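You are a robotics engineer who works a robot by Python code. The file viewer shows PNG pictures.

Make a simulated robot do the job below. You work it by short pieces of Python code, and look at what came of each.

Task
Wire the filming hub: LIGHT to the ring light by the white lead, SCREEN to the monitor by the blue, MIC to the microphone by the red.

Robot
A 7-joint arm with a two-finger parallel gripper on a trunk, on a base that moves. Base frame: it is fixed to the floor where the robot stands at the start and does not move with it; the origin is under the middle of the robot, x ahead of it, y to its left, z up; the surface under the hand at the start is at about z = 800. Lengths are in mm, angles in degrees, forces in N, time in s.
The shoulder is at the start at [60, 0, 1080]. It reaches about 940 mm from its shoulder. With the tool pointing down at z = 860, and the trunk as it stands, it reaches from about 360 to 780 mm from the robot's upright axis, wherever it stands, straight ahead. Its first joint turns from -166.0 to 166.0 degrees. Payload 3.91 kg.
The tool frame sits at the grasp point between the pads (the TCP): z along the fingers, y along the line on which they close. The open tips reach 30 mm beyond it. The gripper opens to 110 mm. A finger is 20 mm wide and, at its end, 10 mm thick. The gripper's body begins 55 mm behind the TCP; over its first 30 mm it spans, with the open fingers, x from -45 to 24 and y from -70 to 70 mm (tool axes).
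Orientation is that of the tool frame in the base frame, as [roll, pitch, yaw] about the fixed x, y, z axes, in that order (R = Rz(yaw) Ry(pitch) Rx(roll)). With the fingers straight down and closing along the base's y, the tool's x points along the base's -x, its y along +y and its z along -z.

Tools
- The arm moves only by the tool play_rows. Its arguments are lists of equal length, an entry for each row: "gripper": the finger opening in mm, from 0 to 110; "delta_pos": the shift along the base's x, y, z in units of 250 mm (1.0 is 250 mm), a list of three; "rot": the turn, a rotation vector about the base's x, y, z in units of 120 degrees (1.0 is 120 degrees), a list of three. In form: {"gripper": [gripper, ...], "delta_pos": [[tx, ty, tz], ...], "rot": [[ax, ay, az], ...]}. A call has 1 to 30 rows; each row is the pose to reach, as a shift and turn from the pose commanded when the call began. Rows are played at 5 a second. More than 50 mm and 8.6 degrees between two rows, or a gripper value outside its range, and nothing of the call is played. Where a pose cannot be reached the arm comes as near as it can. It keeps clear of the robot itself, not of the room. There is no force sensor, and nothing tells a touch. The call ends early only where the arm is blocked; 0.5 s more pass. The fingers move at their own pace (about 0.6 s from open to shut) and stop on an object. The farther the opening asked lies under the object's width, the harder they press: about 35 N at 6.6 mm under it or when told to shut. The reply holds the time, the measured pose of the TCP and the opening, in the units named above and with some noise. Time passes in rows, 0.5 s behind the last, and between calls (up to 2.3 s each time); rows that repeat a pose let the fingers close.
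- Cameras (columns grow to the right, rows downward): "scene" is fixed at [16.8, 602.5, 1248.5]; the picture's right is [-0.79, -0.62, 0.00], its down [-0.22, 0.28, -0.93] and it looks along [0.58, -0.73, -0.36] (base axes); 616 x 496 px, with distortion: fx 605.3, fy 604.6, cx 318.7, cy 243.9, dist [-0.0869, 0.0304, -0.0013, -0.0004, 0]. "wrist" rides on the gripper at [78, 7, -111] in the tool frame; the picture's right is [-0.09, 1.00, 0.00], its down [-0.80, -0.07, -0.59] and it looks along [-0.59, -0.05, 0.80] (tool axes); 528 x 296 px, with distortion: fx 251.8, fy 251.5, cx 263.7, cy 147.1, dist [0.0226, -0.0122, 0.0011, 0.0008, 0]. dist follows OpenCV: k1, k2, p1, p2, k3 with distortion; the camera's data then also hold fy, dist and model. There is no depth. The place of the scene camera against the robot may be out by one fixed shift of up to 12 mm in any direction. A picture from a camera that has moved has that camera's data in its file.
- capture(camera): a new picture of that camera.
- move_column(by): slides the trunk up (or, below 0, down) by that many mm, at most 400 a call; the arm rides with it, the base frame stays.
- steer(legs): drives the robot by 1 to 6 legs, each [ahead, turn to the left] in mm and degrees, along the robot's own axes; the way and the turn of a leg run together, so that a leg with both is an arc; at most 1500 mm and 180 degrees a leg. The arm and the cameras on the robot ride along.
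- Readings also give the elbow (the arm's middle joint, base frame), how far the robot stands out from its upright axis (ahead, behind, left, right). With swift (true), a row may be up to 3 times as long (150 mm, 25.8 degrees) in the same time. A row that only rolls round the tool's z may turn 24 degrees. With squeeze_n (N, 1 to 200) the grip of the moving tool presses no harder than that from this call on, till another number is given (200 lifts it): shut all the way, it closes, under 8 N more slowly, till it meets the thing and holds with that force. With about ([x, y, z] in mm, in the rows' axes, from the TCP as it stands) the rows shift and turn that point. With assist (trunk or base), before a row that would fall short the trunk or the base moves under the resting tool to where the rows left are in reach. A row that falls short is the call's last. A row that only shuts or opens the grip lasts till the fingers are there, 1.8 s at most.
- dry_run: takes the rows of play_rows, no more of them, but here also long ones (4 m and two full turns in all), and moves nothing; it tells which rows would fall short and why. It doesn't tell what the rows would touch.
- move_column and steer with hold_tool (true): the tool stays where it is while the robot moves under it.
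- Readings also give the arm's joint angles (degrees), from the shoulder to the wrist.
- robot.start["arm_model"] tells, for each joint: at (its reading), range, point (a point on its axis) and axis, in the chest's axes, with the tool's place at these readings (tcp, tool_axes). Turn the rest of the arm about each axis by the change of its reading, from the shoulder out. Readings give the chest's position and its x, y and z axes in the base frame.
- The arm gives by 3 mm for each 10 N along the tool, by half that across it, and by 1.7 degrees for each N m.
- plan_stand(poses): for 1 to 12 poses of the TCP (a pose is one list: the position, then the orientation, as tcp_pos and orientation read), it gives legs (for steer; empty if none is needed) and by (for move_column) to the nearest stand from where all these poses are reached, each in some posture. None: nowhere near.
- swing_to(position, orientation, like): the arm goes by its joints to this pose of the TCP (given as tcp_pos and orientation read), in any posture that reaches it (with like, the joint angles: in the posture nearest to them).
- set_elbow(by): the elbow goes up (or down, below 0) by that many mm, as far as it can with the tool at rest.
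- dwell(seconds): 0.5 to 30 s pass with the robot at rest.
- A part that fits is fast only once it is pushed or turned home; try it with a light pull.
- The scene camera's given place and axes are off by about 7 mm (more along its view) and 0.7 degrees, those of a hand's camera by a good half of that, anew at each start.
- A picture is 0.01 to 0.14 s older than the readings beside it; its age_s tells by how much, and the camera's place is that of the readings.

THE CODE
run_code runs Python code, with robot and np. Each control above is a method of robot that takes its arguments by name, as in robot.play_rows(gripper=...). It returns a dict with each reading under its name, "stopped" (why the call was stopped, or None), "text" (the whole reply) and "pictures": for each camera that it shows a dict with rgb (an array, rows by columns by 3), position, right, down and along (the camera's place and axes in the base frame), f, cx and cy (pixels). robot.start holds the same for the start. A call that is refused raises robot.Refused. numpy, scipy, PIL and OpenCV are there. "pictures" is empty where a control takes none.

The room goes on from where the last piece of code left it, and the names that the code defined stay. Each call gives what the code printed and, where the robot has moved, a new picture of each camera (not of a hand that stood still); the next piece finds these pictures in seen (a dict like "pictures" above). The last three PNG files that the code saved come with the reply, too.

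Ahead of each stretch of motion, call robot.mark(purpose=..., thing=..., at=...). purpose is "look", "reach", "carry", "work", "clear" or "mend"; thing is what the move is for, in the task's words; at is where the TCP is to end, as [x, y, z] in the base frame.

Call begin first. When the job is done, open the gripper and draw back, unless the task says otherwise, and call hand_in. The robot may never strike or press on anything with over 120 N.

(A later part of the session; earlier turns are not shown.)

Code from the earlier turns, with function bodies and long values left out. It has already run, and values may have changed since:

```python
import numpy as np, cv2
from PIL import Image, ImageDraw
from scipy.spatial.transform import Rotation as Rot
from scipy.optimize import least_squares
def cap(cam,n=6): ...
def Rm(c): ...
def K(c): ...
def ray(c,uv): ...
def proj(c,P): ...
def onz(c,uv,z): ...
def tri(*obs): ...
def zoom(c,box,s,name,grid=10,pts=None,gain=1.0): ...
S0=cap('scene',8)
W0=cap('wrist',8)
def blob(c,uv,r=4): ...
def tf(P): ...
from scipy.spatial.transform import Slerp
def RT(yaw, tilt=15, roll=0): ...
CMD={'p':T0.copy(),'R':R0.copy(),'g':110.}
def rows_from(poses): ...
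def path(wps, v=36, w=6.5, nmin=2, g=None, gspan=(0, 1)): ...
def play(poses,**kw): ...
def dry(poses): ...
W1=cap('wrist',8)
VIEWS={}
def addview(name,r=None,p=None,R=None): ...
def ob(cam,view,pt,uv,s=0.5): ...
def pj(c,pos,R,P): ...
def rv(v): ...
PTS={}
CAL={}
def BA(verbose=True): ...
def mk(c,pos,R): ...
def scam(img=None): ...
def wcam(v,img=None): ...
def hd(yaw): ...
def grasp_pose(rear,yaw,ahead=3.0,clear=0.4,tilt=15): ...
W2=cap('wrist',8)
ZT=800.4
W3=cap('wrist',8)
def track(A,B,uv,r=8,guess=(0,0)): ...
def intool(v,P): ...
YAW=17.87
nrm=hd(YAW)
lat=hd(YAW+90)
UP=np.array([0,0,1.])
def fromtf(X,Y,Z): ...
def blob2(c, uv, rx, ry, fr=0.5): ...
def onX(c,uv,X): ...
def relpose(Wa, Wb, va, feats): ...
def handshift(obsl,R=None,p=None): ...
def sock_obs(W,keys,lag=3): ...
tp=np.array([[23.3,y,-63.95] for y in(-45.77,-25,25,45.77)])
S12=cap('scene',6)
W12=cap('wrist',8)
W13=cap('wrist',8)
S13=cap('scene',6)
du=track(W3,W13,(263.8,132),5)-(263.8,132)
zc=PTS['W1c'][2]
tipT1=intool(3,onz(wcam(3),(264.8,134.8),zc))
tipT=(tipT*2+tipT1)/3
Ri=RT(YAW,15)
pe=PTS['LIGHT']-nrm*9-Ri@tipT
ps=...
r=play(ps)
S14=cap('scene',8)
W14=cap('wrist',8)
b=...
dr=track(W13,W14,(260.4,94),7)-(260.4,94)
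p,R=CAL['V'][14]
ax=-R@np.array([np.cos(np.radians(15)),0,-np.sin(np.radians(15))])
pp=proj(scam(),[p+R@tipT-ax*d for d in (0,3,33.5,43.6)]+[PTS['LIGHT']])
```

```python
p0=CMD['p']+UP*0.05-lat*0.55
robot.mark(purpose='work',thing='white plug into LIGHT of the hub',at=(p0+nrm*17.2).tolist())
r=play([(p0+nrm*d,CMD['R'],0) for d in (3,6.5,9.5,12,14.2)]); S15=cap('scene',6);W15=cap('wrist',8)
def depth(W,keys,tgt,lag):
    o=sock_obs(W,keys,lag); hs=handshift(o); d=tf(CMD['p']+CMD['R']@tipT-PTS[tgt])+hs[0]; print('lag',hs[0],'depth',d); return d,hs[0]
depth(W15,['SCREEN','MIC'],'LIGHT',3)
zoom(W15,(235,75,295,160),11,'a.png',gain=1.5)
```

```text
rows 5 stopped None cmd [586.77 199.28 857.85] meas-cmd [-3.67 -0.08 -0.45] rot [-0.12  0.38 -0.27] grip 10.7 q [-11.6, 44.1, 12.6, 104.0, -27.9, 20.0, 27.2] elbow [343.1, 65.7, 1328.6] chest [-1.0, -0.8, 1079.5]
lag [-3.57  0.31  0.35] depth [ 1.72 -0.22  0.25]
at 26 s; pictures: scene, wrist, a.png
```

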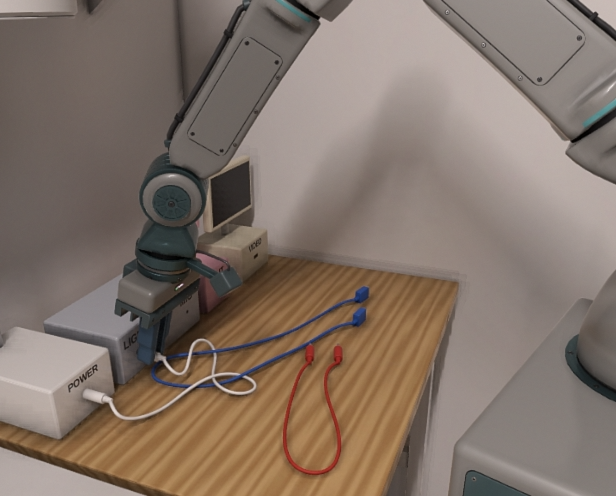

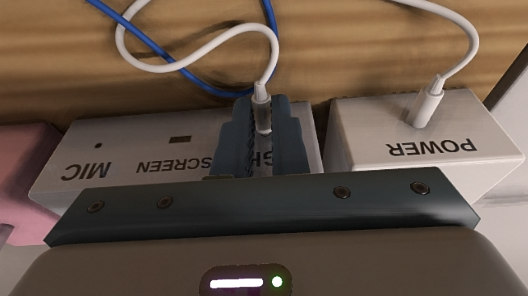

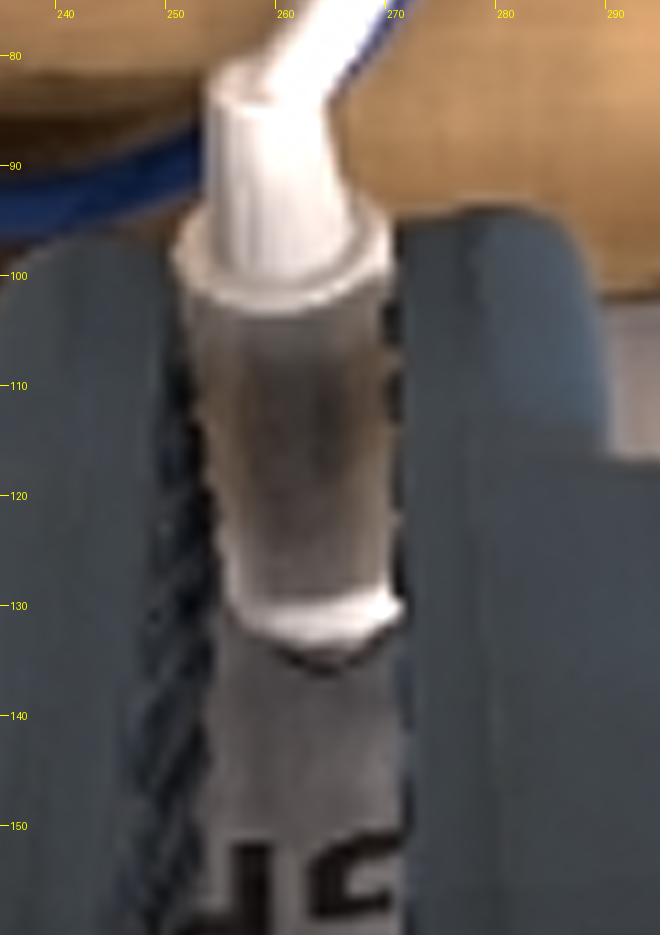

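```python
p1=CMD['p'].copy()
r=play([(p1+nrm*d,CMD['R'],0) for d in (2.5,5,7.5,9.5)]); S16=cap('scene',6);W16=cap('wrist',8)
d,lag=depth(W16,['SCREEN','MIC'],'LIGHT',6.5)
zoom(W16,(235,75,295,160),11,'a.png',gain=1.5)
```

```text
rows 4 stopped None cmd [595.81 202.2  857.85] meas-cmd [-6.81 -2.5   0.35] rot [-0.4   0.92 -0.2 ] grip 10.7 q [-11.1, 45.0, 13.4, 102.1, -27.4, 21.9, 26.3] elbow [345.7, 62.9, 1323.1] chest [-1.6, -1.6, 1081.1]
lag [-7.28  0.04  0.4 ] depth [ 7.51 -0.5   0.3 ]
at 27 s; pictures: scene, wrist, a.png
```

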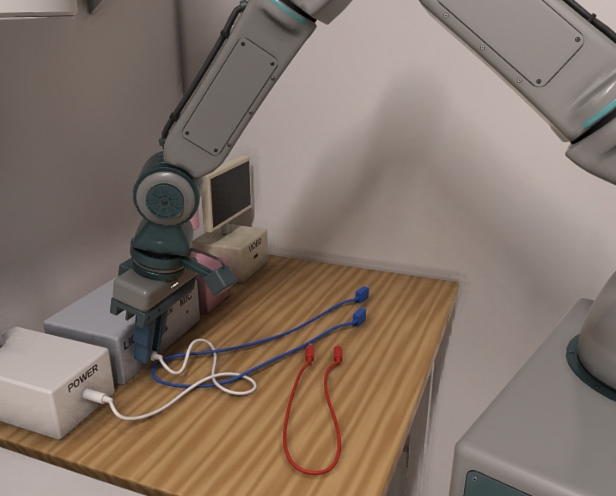

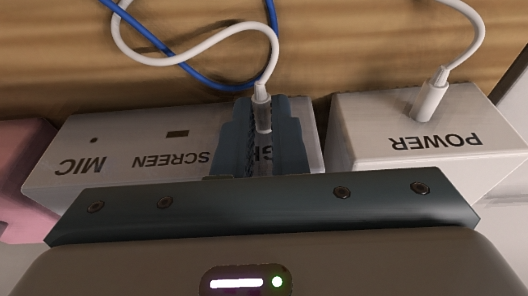

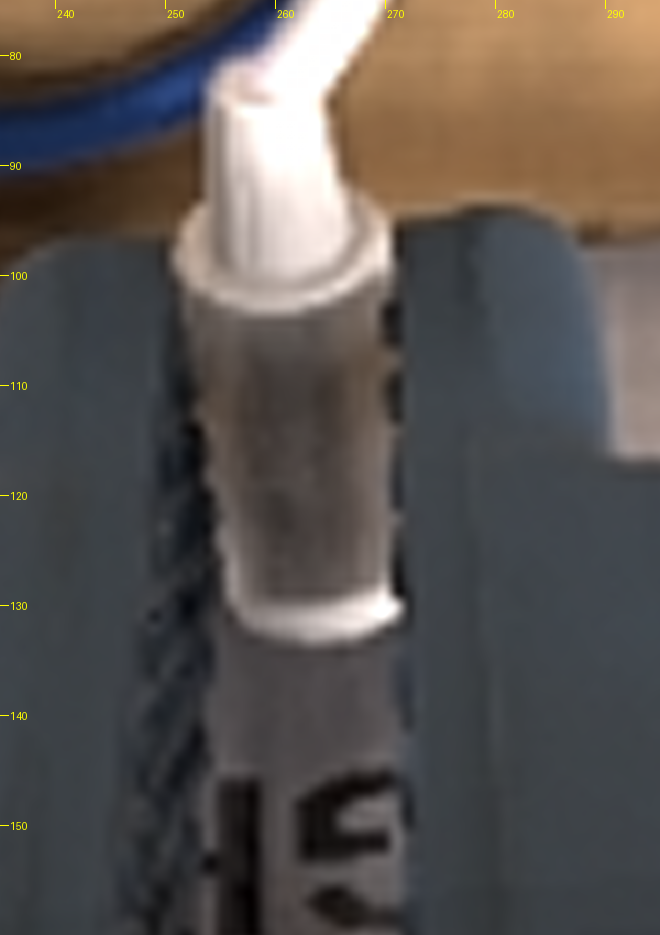

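```python
p1=CMD['p'].copy()
r=play([(p1-nrm*d,CMD['R'],0) for d in (4.5,8.4)]); S17=cap('scene',10);W17=cap('wrist',8)
d,lag=depth(W17,['SCREEN','MIC'],'LIGHT',0)
def boxpts(L,a,b,rb=0.9,n=5):
    # rounded box: x along the plug, y half a, z half b
    dirs=np.array([[i,j,k] for i in np.linspace(0,1,3) for j in np.linspace(0,1,3) for k in np.linspace(0,1,3) if i+j+k>0]); dirs/=np.linalg.norm(dirs,axis=1)[:,None]
    return np.concatenate([(np.array([L/2-rb,a/2-rb,b/2-rb])+rb*dirs)*np.array([i,j,k]) for i in(-1,1) for j in(-1,1) for k in(-1,1)])
def ring(x,rr,n=20): t=np.linspace(0,2*np.pi,n,endpoint=False); return np.c_[np.full(n,x),rr*np.cos(t),rr*np.sin(t)]
from scipy.spatial import ConvexHull
def sdf(uv,G):
    h=ConvexHull(uv); return (G@h.equations[:,:2].T+h.equations[:,2]).max(1)
def blueness(c):
    x=c['rgb']; return (x[...,2]-x[...,0])/(x.sum(2)/3+15)
def silfit(obs,parts,x0,scale,ignore=None,prior=None,feat=blueness,blur=0.55):
    # obs: cameras with pictures; parts(x): list of world point sets (convex)
    data=[]
    for c in obs:
        uv=np.concatenate([pj(c,c['position'],Rm(c),P) for P in parts(x0)]); lo=np.maximum(uv.min(0)-5,0).astype(int); hi=np.minimum(uv.max(0)+6,c['rgb'].shape[1::-1]).astype(int)
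        yy,xx=np.mgrid[lo[1]:hi[1],lo[0]:hi[0]]; G=np.c_[xx.ravel(),yy.ravel()].astype(float); f=feat(c)[yy,xx].ravel()
        s=np.min([sdf(pj(c,c['position'],Rm(c),P),G) for P in parts(x0)],0)
        fi=np.percentile(f[s<-1],30); fo=np.median(f[s>2.5]); m=np.clip((f-fo)/(fi-fo),0,1); keep=s<4
        if ignore: keep&=~ignore(c,G,x0)
        data.append((c,Rm(c),G[keep],m[keep]))
    def res(z):
        x=x0+z*scale; out=[]
        for c,R,G,m in data:
            s=np.min([sdf(pj(c,c['position'],R,P),G) for P in parts(x)],0); out.append((1/(1+np.exp(np.clip(s/blur*1.7,-30,30)))-m)/0.3)
        out.append(z*0.3 if prior is None else prior(x,z)); return np.concatenate(out)
    so=least_squares(res,np.zeros(len(x0)),loss='soft_l1',diff_step=None); return x0+so.x*scale,so.cost
def PR(yaw,pitch=0,roll=0): return Rot.from_euler('ZYX',[yaw,pitch,roll],degrees=True).as_matrix()
def blue_parts(ctr,R,L,w,t): return [ctr+boxpts(L,w,t)@R.T, ctr+np.r_[ring(-L/2,4.9),ring(-L/2-10,3.4)]@R.T]
def parts(x): return blue_parts(np.array([x[0],x[1],x[6]]),PR(x[2],0,90),x[3],x[4],x[5])
cams=[wcam(1,W1),wcam(2,W2),scam(S0),wcam(0,W0)]
x=np.array([502.3,-154.5,-100,28,20,12,810.7])
for it in range(3): x,cst=silfit(cams,parts,x,np.array([2,2,5,2,2,2,1.])); print(x,cst)
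I=Image.new('RGB',(1600,800))
for i,(c,box) in enumerate([(cams[0],(105,0,175,70)),(cams[1],(20,40,100,120))]):
    uv=np.concatenate([proj(c,P)[ConvexHull(proj(c,P)).vertices] for P in parts(x)]); I.paste(zoom(c,box,10,None,pts=uv),(800*i,0))
I.save('a.png')
zoom(S17,(330,275,390,335),16,'b.png',gain=1.3)
```

```text
rows 2 stopped None cmd [587.81 199.62 857.85] meas-cmd [-0.51  0.98  0.25] rot [ 0.18 -0.26 -0.14] grip 10.7 q [-11.7, 44.2, 12.4, 103.7, -27.9, 19.4, 27.1] elbow [346.1, 66.7, 1326.8] chest [1.0, -0.6, 1078.7]
lag [0.92 0.04 0.31] depth [ 7.31 -0.49  0.21]
[ 502.75 -155.4  -108.56   26.46   20.06   11.28  808.81] 373.7181416416512
[ 502.67 -155.24 -109.67   26.55   18.51   10.74  809.07] 676.7644093627631
[ 502.66 -155.23 -109.73   26.52   18.41   10.68  809.09] 668.2531928051271
at 29 s; pictures: scene, wrist, a.png, b.png
```

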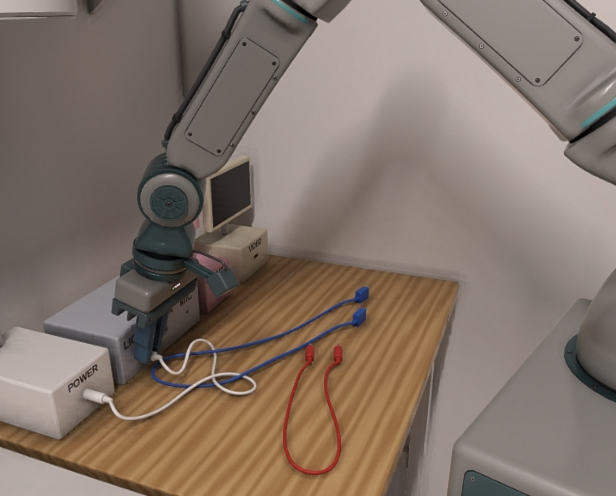

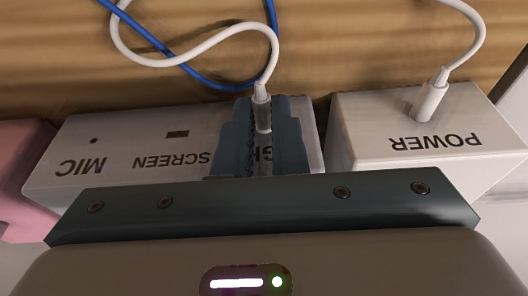

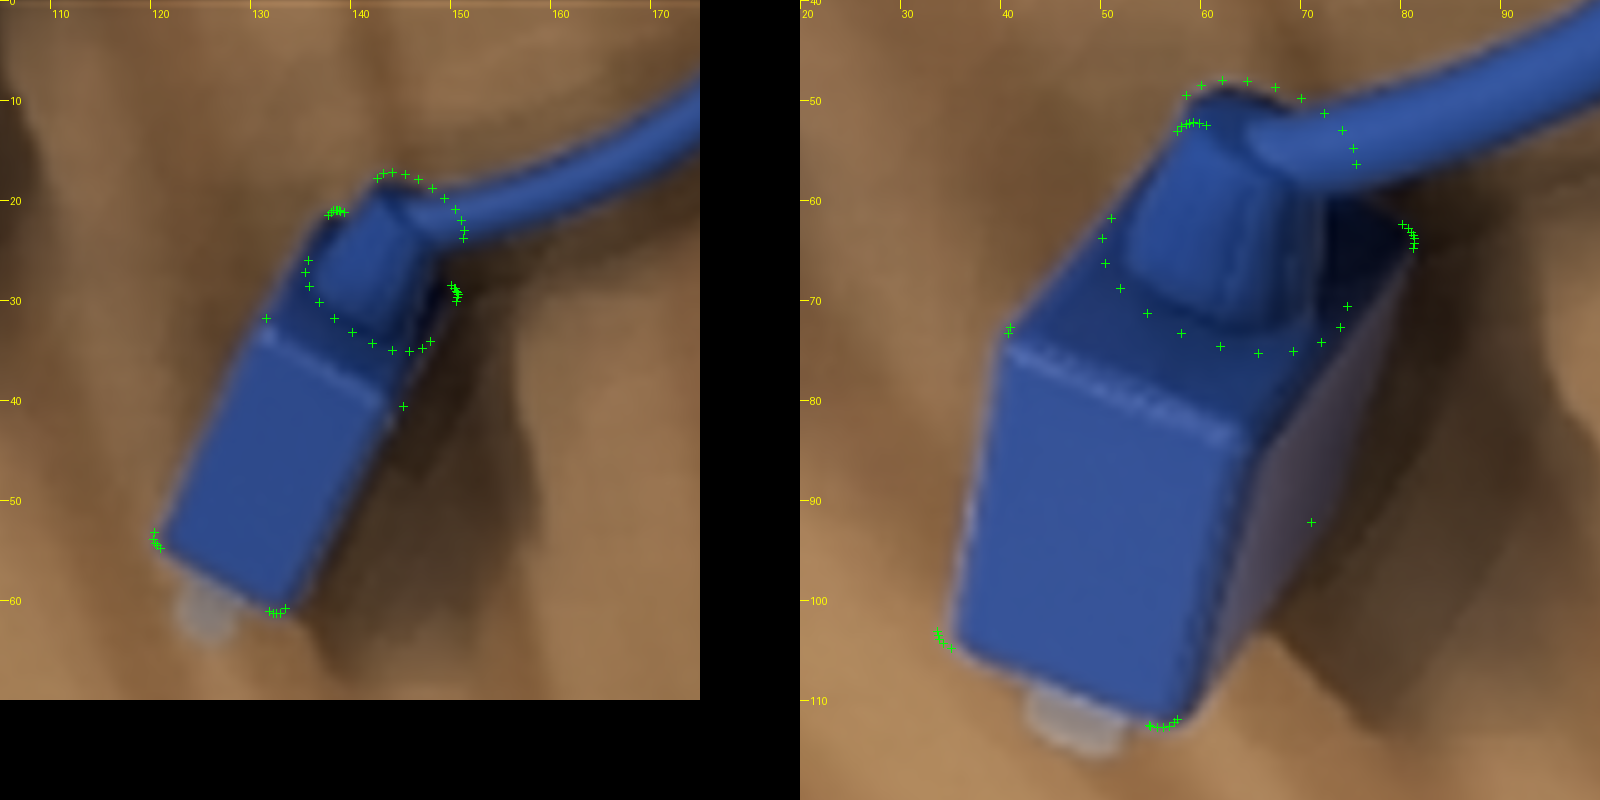

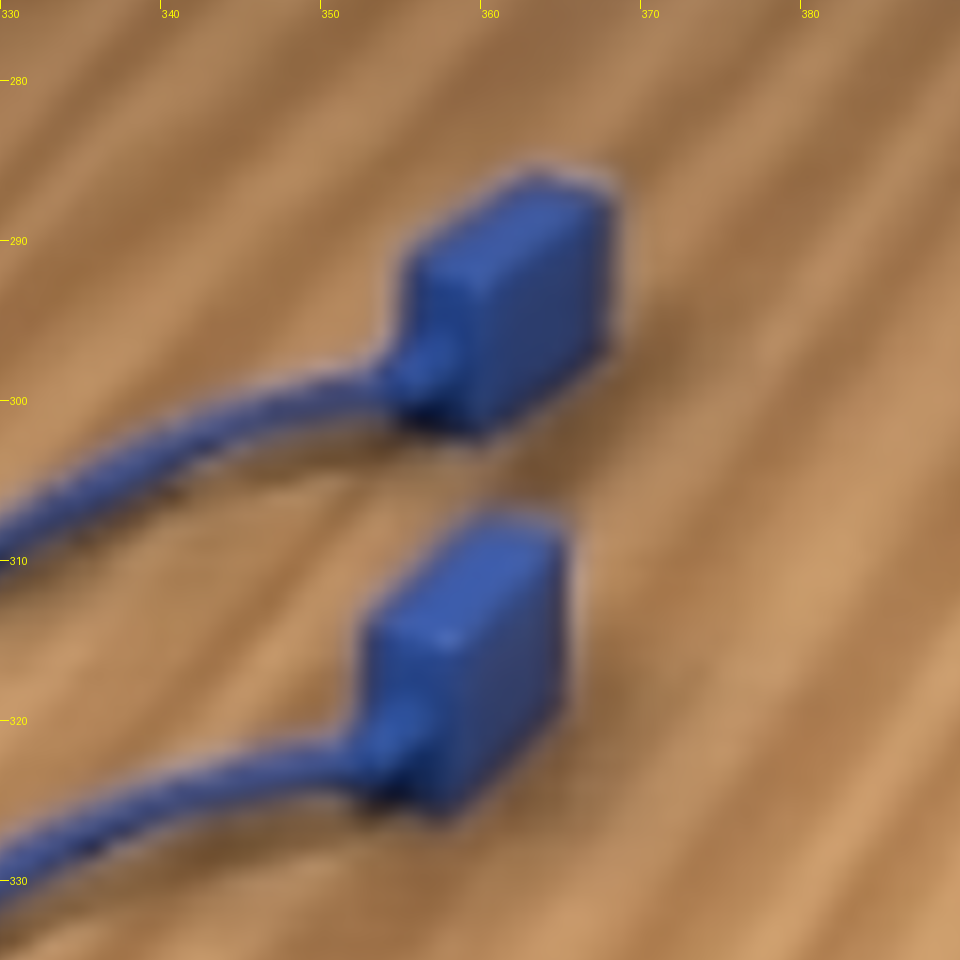

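```python
BL,BW,BT=27.0,19.6,10.8
def blue_parts(ctr,R,L=BL,w=BW,t=BT): return [ctr+boxpts(L,w,t)@R.T, ctr+np.r_[ring(-L/2,4.0),ring(-L/2-9.5,2.6)]@R.T]
def fit_edge(cams,x0):
    f=lambda x: blue_parts(np.array([x[0],x[1],ZT+BW/2]),PR(x[2],0,90))
    x=np.array(x0,float)
    for it in range(2): x,cst=silfit(cams,f,x,np.array([3,3,8.]))
    return x,f
sc=scam(S17)
b1,f=fit_edge([sc],[*onz(sc,(359.3,316.6),810.2)[:2],-78]); b2,f=fit_edge([sc],[*onz(sc,(361.8,294.3),810.2)[:2],-88]); print(b1,b2)
uv=np.concatenate([proj(sc,P)[ConvexHull(proj(sc,P)).vertices] for P in f(b1)+f(b2)]); zoom(S17,(330,275,390,335),12,'b.png',gain=1.3,pts=uv)
def nudge_start(b,side_gap=3.0,g=38,h=15.5,tilt=15):
    # the left (+y) finger's low corner stands beside the middle of the plug, near its top
    R=RT(b[2],tilt); left=hd(b[2]+90)
    corner=np.array([b[0],b[1],ZT+h])+left*(BT/2+side_gap)-hd(b[2])*2
    return corner-R@np.array([9.8,g/2,30]),R
pn,Rn=nudge_start(b1); pre=pn-Rn[:,2]*40; print(pn,pre)
p1=CMD['p']+nrm*0.9
up=p1-CMD['R'][:,2]*45
ps_test=path([(up,CMD['R']),(fromtf(520,-50,925),RT(-10,15)),(fromtf(440,-170,915),RT(b1[2]+18,15)),(pre,Rn)],v=36,g=38); dry(ps_test)
```

```text
[464.   -84.89 -79.9 ] [ 504.28 -150.38  -86.2 ]
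[453.51 -86.45 847.41] [451.7  -76.26 886.05]
every row is in reach
at 29 s; pictures: scene, wrist, b.png
```

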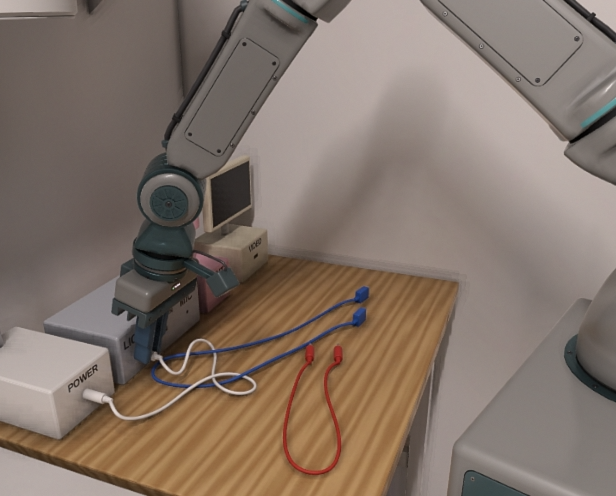

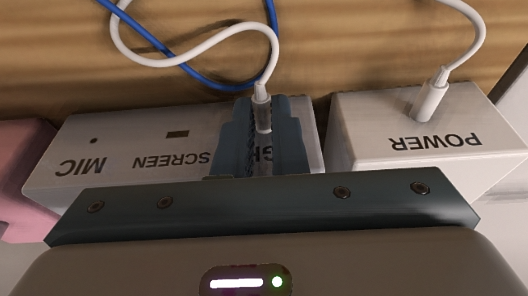

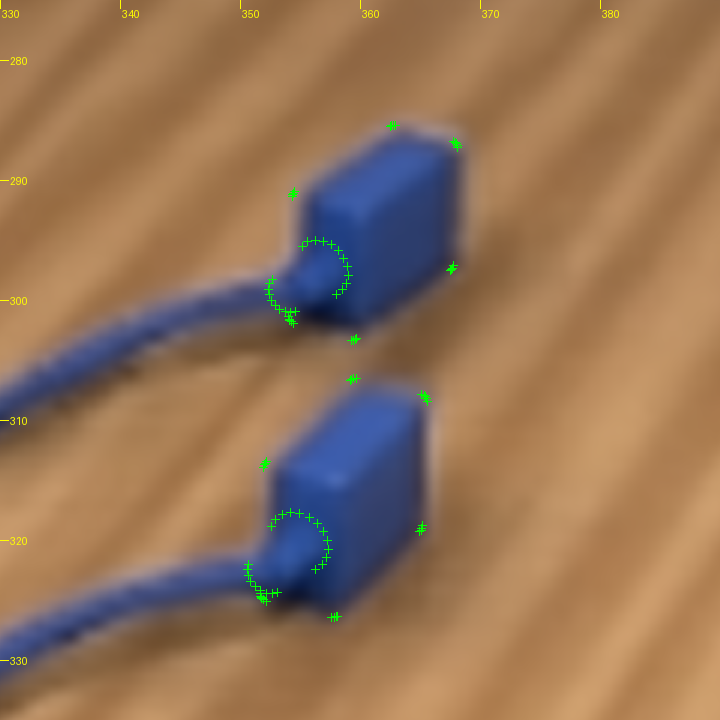

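```python
BL,BW,BT=26.5,18.6,10.5
robot.mark(purpose='clear',thing='white plug in LIGHT',at=up.tolist())
r=play([(p1,CMD['R'],26)])
robot.mark(purpose='reach',thing='blue lead, first plug',at=pn.tolist())
ps=path([(up,CMD['R']),(fromtf(520,-50,925),RT(-10,15)),(fromtf(440,-170,915),RT(b1[2]+18,15)),(pre,Rn)],v=36,g=38,gspan=(0.3,0.8))
r=play(ps); addview(18,r); S18=cap('scene',8);W18=cap('wrist',8)
zoom(W18,(215,30,335,150),9,'a.png',gain=1.3)
zoom(S18,(60,320,280,440),7,'b.png',gain=1.2)
```

```text
rows 1 stopped None cmd [588.67 199.9  857.85] meas-cmd [ 0.83  0.6  -0.95] rot [-0.15  0.16 -0.3 ] grip 25.7 q [-11.6, 44.5, 12.6, 103.1, -27.8, 20.3, 26.8] elbow [344.2, 66.6, 1326.4] chest [0.6, -0.8, 1078.7]
rows 21 stopped None cmd [451.7  -76.26 886.05] meas-cmd [-0.5  -1.14  0.15] rot [0.28 0.15 0.08] grip 38.5 q [-16.3, 31.0, -23.3, 129.1, -8.1, 18.7, 83.9] elbow [279.4, 47.2, 1389.0] chest [0.5, -0.8, 1079.2]
at 34 s; pictures: scene, wrist, a.png, b.png
```

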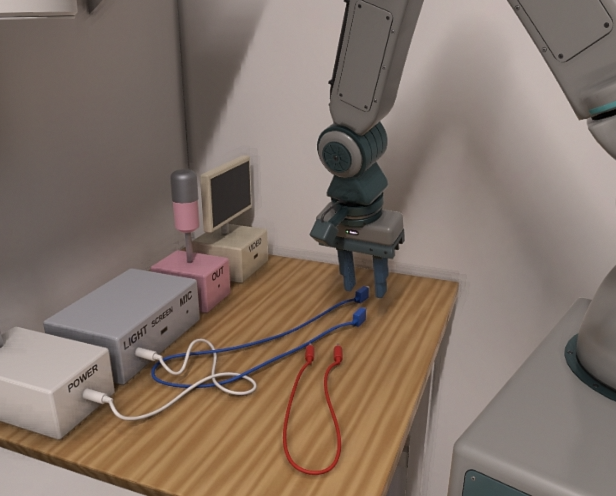

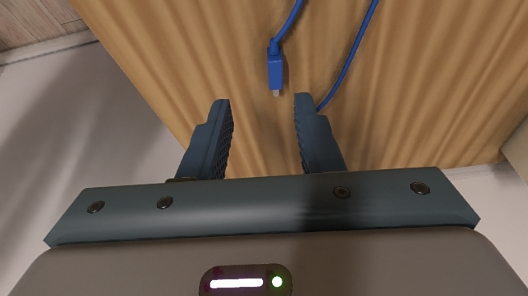

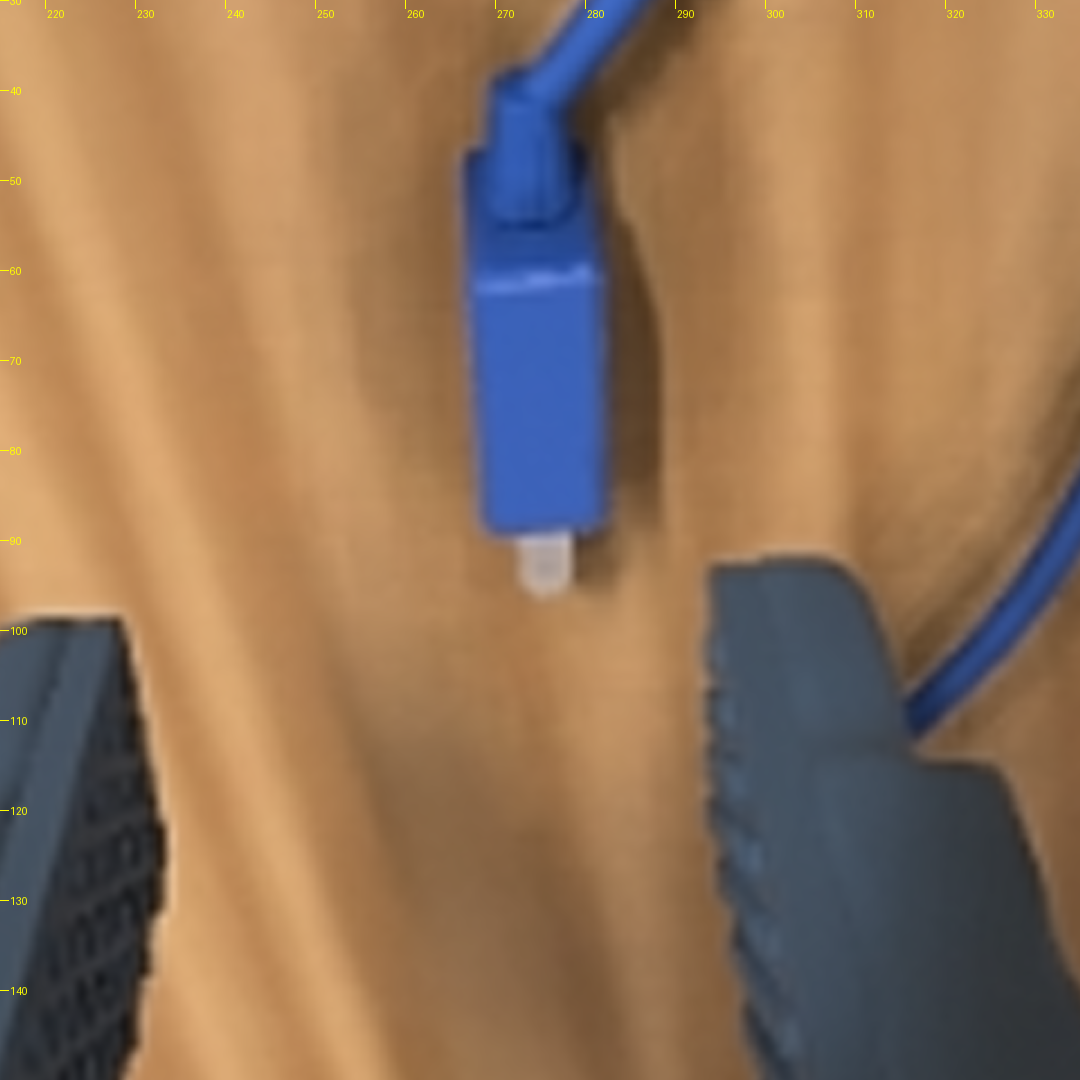

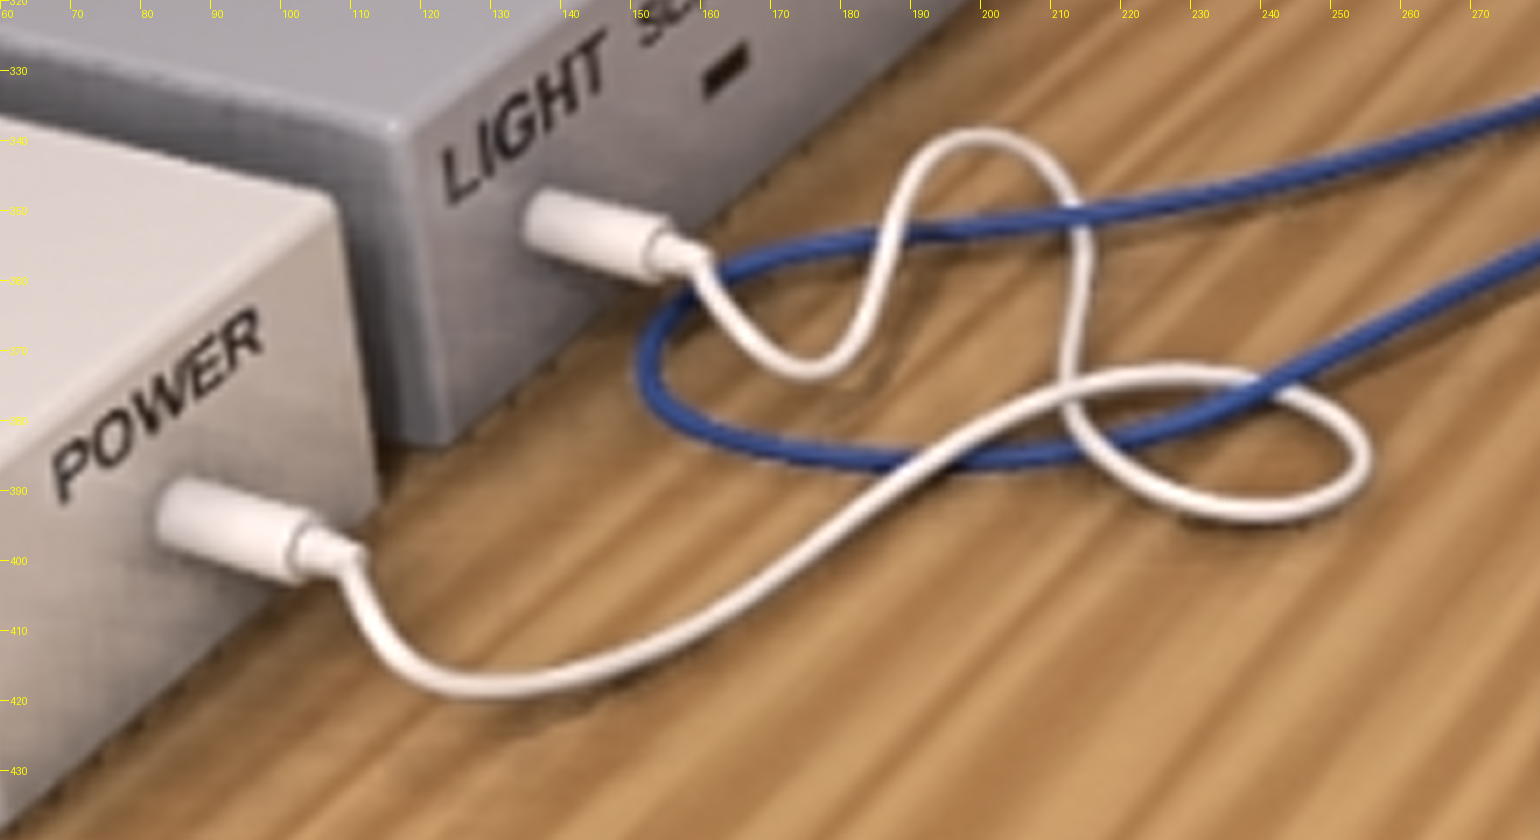

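```python
def scene_screws(v,S,idx=(0,1,2,3),s=.35):
    p,R=VIEWS[v]; out=[]
    for i,uv in enumerate(proj(scam(),p+tp@R.T)):
        if i in idx: u=blob(S,uv,2); ob('S',v,('s',i),u,s); out.append(u-uv)
    print('screws',np.array(out).ravel())
scene_screws(18,S18,(0,1)); BA(False); print(CAL['V'][18][0]-CMD['p'])
c=wcam(18,W18); sc=scam(S18)
f=lambda x: blue_parts(np.array([x[0],x[1],x[6]]),PR(x[2],0,90),x[3],x[4],x[5])
x=np.array([*b1,BL,BW,BT,809.7])
for it in range(3): x,cst=silfit([c,sc],f,x,np.array([2,2,5,2,2,2,1.])); print(x,cst)
uv=np.concatenate([proj(c,P)[ConvexHull(proj(c,P)).vertices] for P in f(x)])
I=Image.new('RGB',(1500,900)); I.paste(zoom(W18,(250,30,300,105),12,None,gain=1.3,pts=uv),(0,0)); I.paste(zoom(S18,(320,200,410,290),10,None,gain=1.3),(600,0)); I.save('a.png')
top=x[6]+x[4]/2
print([onz(c,u,top) for u in [(267,61.8),(282.2,60.2),(282.7,88.7),(268.5,89.8)]])
```

```text
screws [-0.23 -0.43 -0.16 -0.53]
cost 36.05614600935744 mount [  77.19    8.81 -112.23] [ 0.43 -0.57  0.24] +- [0.38 0.19 0.54 0.07 0.11 0.09] scene [ -3.61 -11.45  -9.01  -0.04   0.2   -0.02] g [ 23.45 -63.93  25.1   45.84   9.75  29.97 800.74   0.75] +- [0.31 0.52 0.12 0.12 0.21 0.39 0.72 0.15]
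big [('S', None, 'tc', array([-0.72, -1.44]))]
[-0.03 -0.61  0.46]
[462.64 -84.13 -81.53  26.12  19.4   10.56 811.5 ] 190.51172541587763
[462.63 -84.11 -81.54  26.08  19.46  10.55 811.51] 175.07201015135664
[462.63 -84.11 -81.54  26.08  19.46  10.55 811.51] 175.071800812044
[array([455.71, -73.44, 821.24]), array([466.02, -71.44, 821.24]), array([469.92, -95.72, 821.24]), array([459.18, -97.53, 821.24])]
at 34 s; pictures: a.png
```

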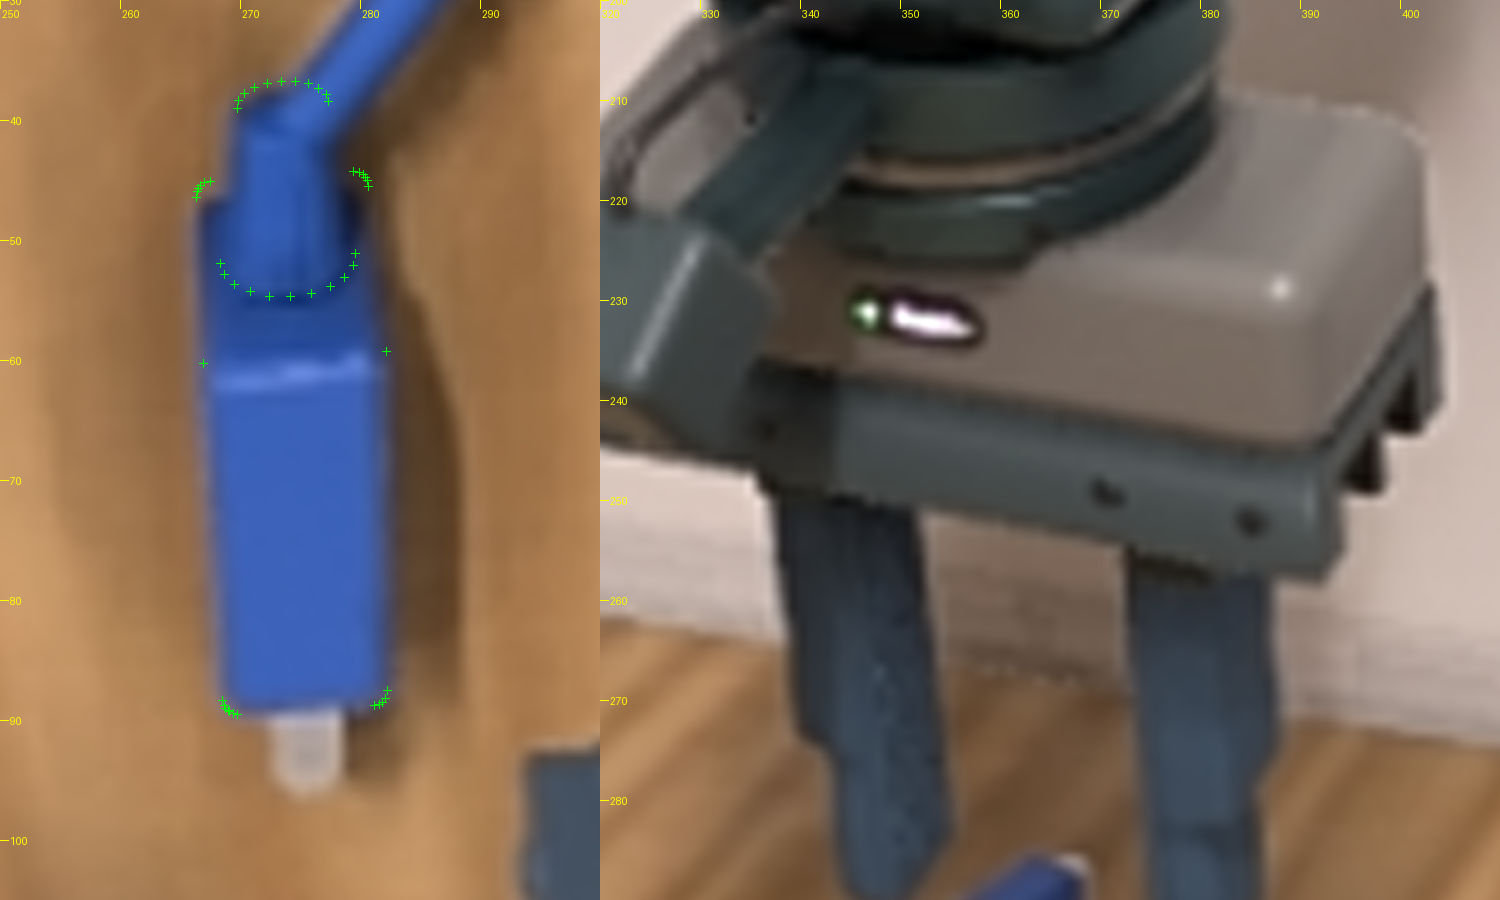

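```python
BL,BW,BT=25.2,19.0,10.5
def nudge_rows(b,g=38):
    R=RT(b[2],15); right=-hd(b[2]+90); piv=np.array([b[0],b[1],ZT])+right*BT/2-hd(b[2])*2
    P=lambda s,h,back=0: piv+right*s+UP*h-hd(b[2])*back-R@np.array([9.8,g/2,30])
    down=path([(P(-14.5,26)-hd(b[2])*3,R),(P(-14,13),R)],v=16)
    push=[(P(s,h),R,g) for s,h in [(-11,14.3),(-8,16.4),(-4.5,18),(-0.5,18.8),(3.5,19)]]
    return down+push,P
b1=np.array([462.7,-84.4,-81.3])
ps,Pn=nudge_rows(b1)
robot.mark(purpose='work',thing='blue lead, first plug: lay it flat',at=ps[-1][0].tolist())
r=play(ps); addview(19,r); S19=cap('scene',8);W19=cap('wrist',8)
zoom(W19,(215,30,335,150),9,'a.png',gain=1.3)
zoom(S19,(320,270,410,350),11,'b.png',gain=1.3)
```

```text
rows 9 stopped None cmd [435.22 -88.3  850.91] meas-cmd [-0.22  0.5   0.79] rot [0.2  0.03 0.2 ] grip 38.5 q [-14.2, 35.6, -22.7, 131.5, -6.8, 11.7, 83.4] elbow [305.6, 46.0, 1370.7] chest [0.2, -0.4, 1080.2]
at 36 s; pictures: scene, wrist, a.png, b.png
```

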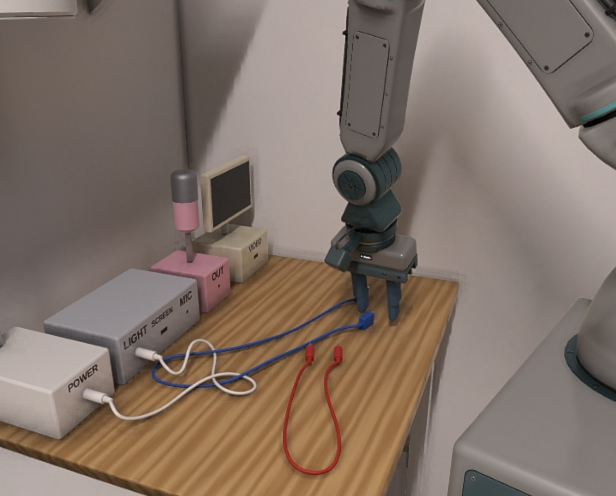

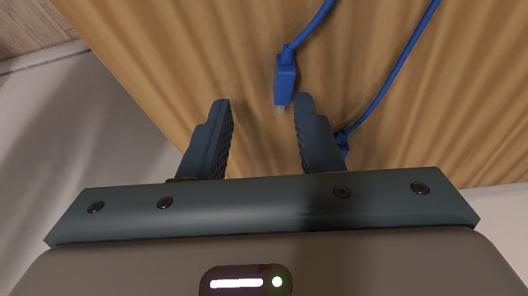

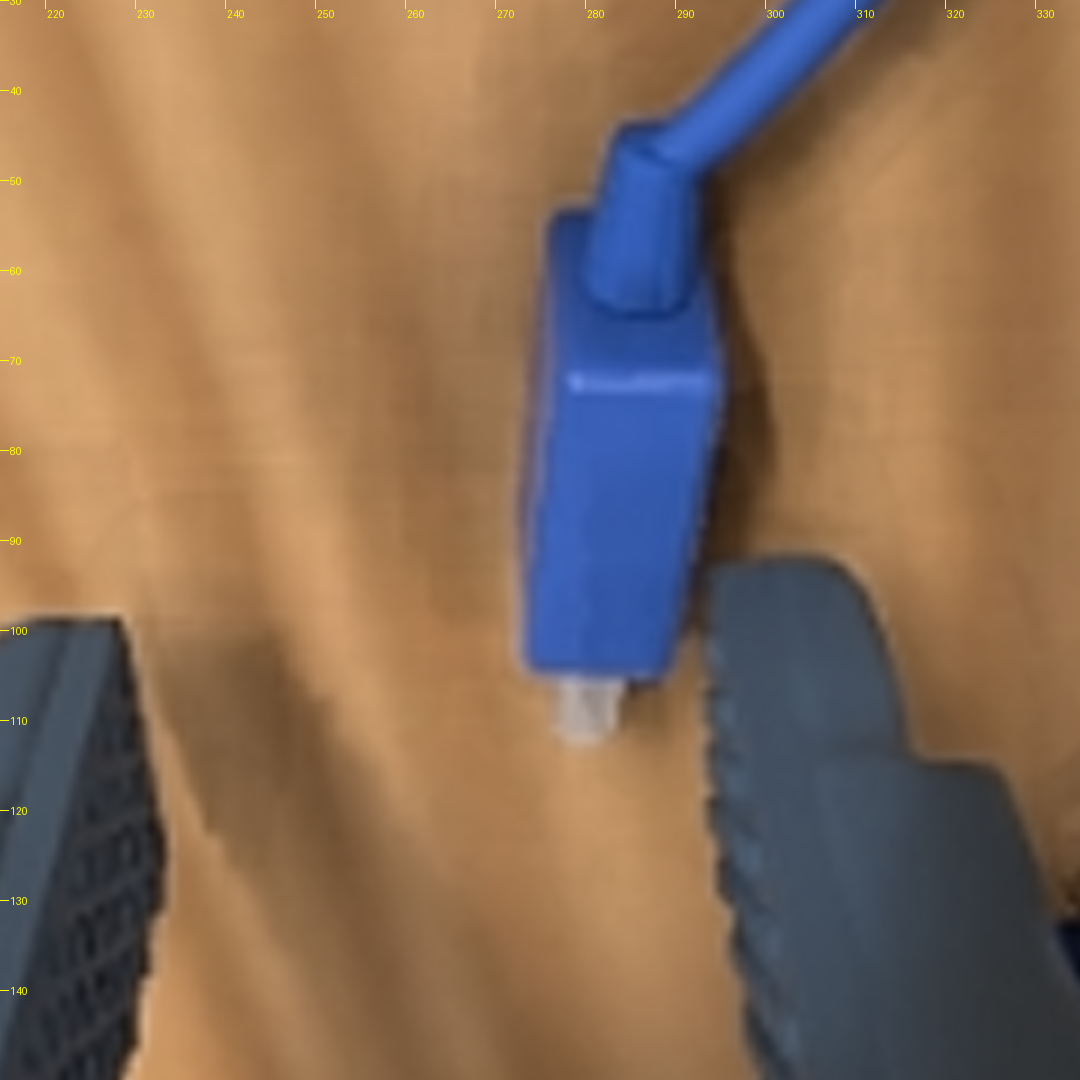

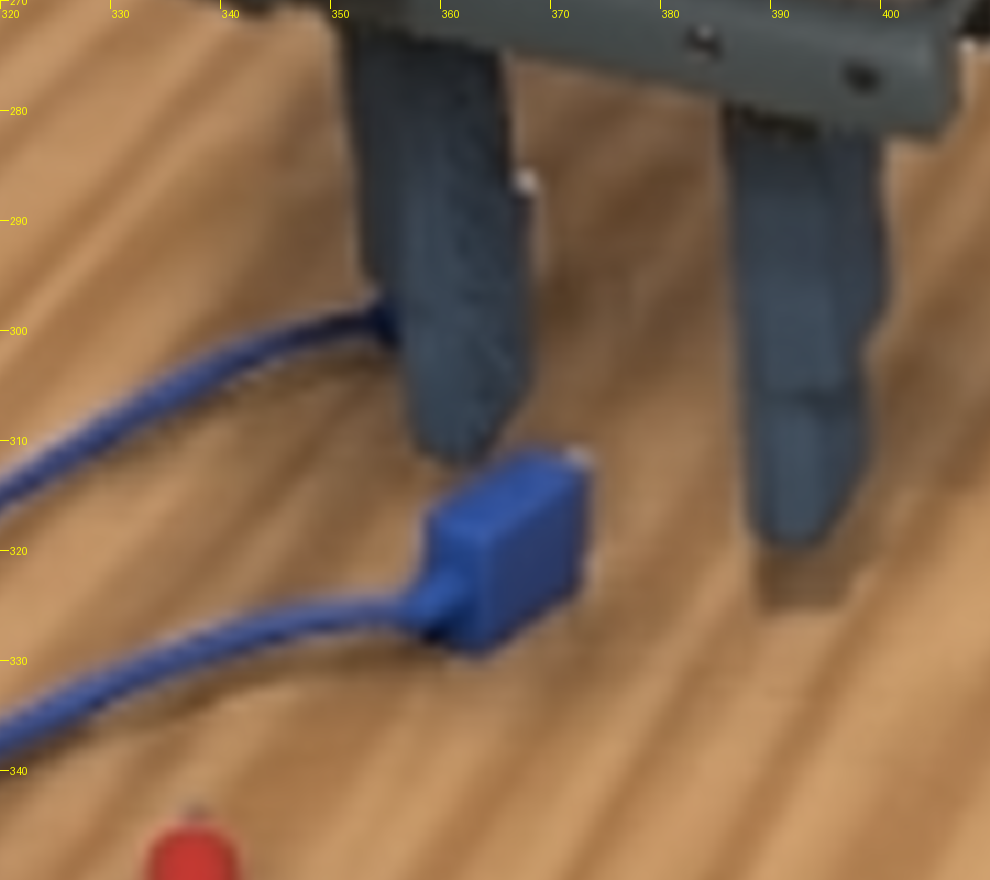

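```python
scene_screws(19,S19,(0,1)); BA(False); print(CAL['V'][19][0]-CMD['p'])
c=wcam(19,W19); sc=scam(S19)
f=lambda x: blue_parts(np.array([x[0],x[1],x[3]]),PR(x[2],0,x[4]),BL,BW,BT)
x=np.array([449,-80,-91,810.8,90])
for it in range(3): x,cst=silfit([c,sc],f,x,np.array([2,2,5,1.,4])); print(x,cst)
uv=np.concatenate([proj(c,P)[ConvexHull(proj(c,P)).vertices] for P in f(x)]); us=np.concatenate([proj(sc,P)[ConvexHull(proj(sc,P)).vertices] for P in f(x)])
I=Image.new('RGB',(1400,900)); I.paste(zoom(W19,(260,35,310,120),10,None,gain=1.3,pts=uv),(0,0)); I.paste(zoom(S19,(345,300,385,340),20,None,gain=1.3,pts=us),(600,0)); I.save('a.png')
b1=x[:3].copy()
def edge_grasp(b,tilt=8,dep=6.5):
    R=RT(b[2],tilt); corner=np.array([b[0],b[1],ZT+BW+0.3-dep])-hd(b[2])*9.5
    return corner-R@np.array([9.8,0,30]),R
pg,Rg=edge_grasp(b1)
def rolled(b,pg,Rg,phi,shift,lift=0):
    ctr=np.array([b[0],b[1],ZT+BW/2]); Q=Rot.from_rotvec(hd(b[2])*phi,degrees=True).as_matrix(); a=np.radians(abs(phi))
    c2=ctr+shift; c2[2]=ZT+BW/2*np.cos(a)+BT/2*np.sin(a)+lift
    return c2+Q@(pg-ctr),Q@Rg
for phi,sh in [(50,np.array([30,5,0.])),(50,np.array([0,0,0.])),(-50,np.zeros(3))]:
    print(phi,sh); dry(path([(pg,Rg),rolled(b1,pg,Rg,phi/2,sh/2,5),rolled(b1,pg,Rg,phi,sh,1)]))
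```

```text
screws [ 0.32 -0.18  0.15 -0.19]
cost 36.35316193313799 mount [  77.16    8.82 -112.19] [ 0.43 -0.57  0.25] +- [0.38 0.19 0.53 0.07 0.11 0.09] scene [ -3.44 -11.31  -9.25  -0.05   0.18  -0.03] g [ 23.41 -63.88  25.1   45.85   9.74  29.99 800.71   0.74] +- [0.3  0.51 0.12 0.12 0.21 0.39 0.72 0.15]
big [('S', None, 'tc', array([-0.73, -1.45]))]
[-0.19  0.12  0.58]
[448.43 -80.25 -89.52 811.63  91.77] 297.5817490059079
[448.43 -80.26 -89.52 811.62  91.8 ] 253.4296114278011
[448.43 -80.26 -89.52 811.62  91.8 ] 253.42954317049066
50 [30.  5.  0.]
would fall short: row 10, 11, 12 (row 10: joint 4 at its end (1 is at the shoulder); short by 4.0 mm and 7.0 degrees; the last pose is in reach with the trunk moved by 50.0 mm; with assist the robot looks for a place from which the rows are in reach)
50 [0. 0. 0.]
would fall short: row 9, 10, 11, 12 (row 9: joint 4 at its end (1 is at the shoulder); short by 7.0 mm and 9.0 degrees; the last pose is in reach with the trunk moved by -350.0 mm; with assist the robot looks for a place from which the rows are in reach)
-50 [0. 0. 0.]
every row is in reach
at 36 s; pictures: scene, wrist, a.png
```

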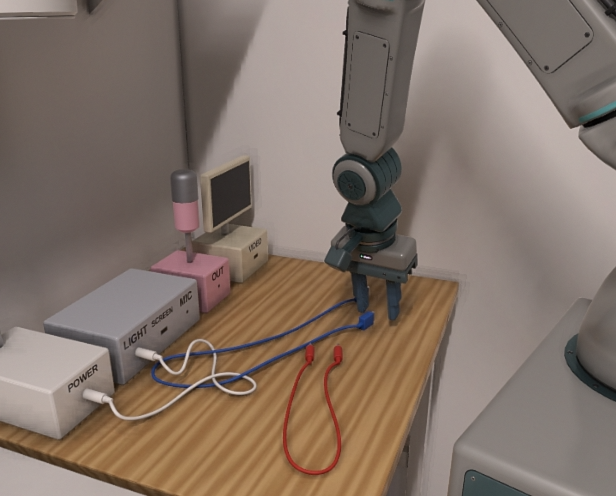

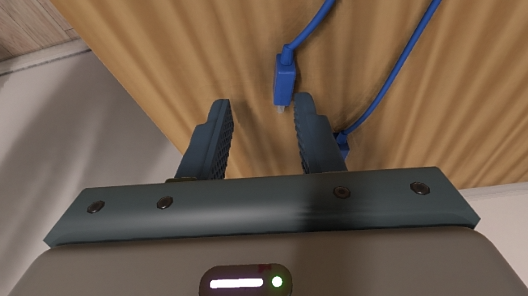

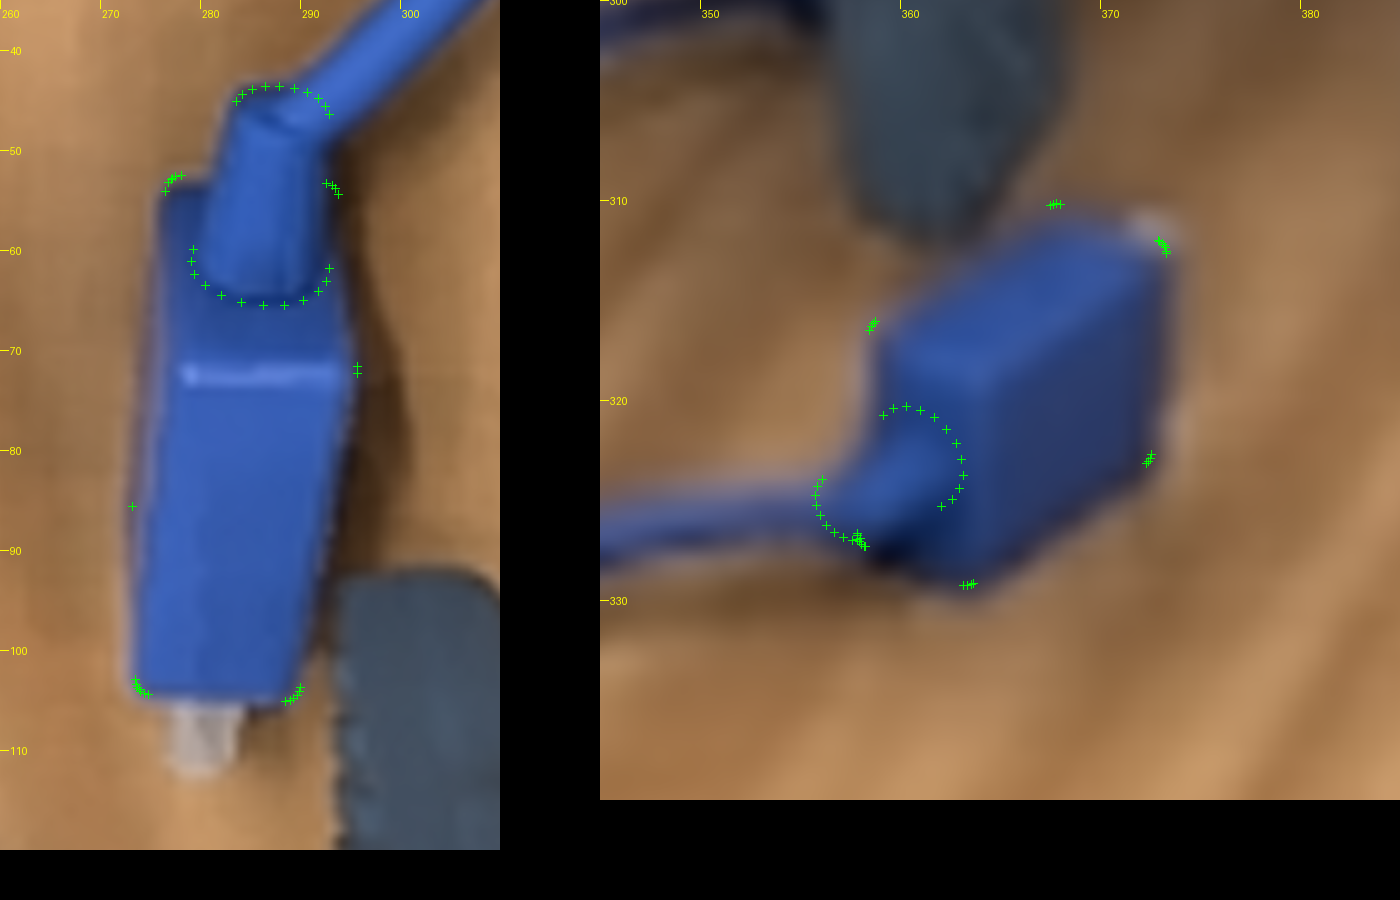

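```python
pg,Rg=edge_grasp(b1,tilt=8,dep=5.3); print(pg)
robot.mark(purpose='mend',thing='blue lead, first plug: grip it to lay it flat',at=pg.tolist())
ps=[(CMD['p']*0.45+pg*0.55+UP*2,Slerp([0,1],Rot.from_matrix([CMD['R'],Rg]))(0.5).as_matrix(),32),(pg+UP*1,Rg,24),(pg,Rg,18),(pg,Rg,0)]
r=play(ps); W20=cap('wrist',4)
print(r['gripper_width'])
if 7<r['gripper_width']<12:
    phi=-52; left=hd(b1[2]+90)
    pe,Re=rolled(b1,pg,Rg,phi,left*6,1.2)
    robot.mark(purpose='work',thing='blue lead, first plug: lay it flat',at=pe.tolist())
    r=play(path([rolled(b1,pg,Rg,phi/2,left*3,4),(pe,Re)],w=7.5)); S21=cap('scene',6);W21=cap('wrist',6)
    zoom(W21,(205,30,325,150),8,'a.png',gain=1.3); zoom(S21,(300,270,400,350),11,'b.png',gain=1.3)
zoom(W20,(205,30,325,150),6,'c.png',gain=1.3)
```

```text
[448.4  -76.29 845.47]
rows 4 stopped None cmd [448.4  -76.29 845.47] meas-cmd [ 0.7   0.89 -0.37] rot [ 0.2  -0.1  -0.27] grip 9.8 q [-4.6, 35.7, -13.6, 127.3, 0.4, 16.9, 83.0] elbow [314.2, 9.2, 1366.6] chest [0.2, -0.5, 1080.2]
9.8
rows 9 stopped None cmd [482.43 -76.   833.49] meas-cmd [-0.63 -0.5  -0.49] rot [-0.19  0.01 -0.  ] grip 9.8 q [-3.2, 62.7, -11.9, 83.4, -3.7, 85.1, 80.5] elbow [413.3, 11.9, 1218.1] chest [0.2, -0.5, 1080.0]
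at 40 s; pictures: scene, wrist, a.png, b.png, c.png
```

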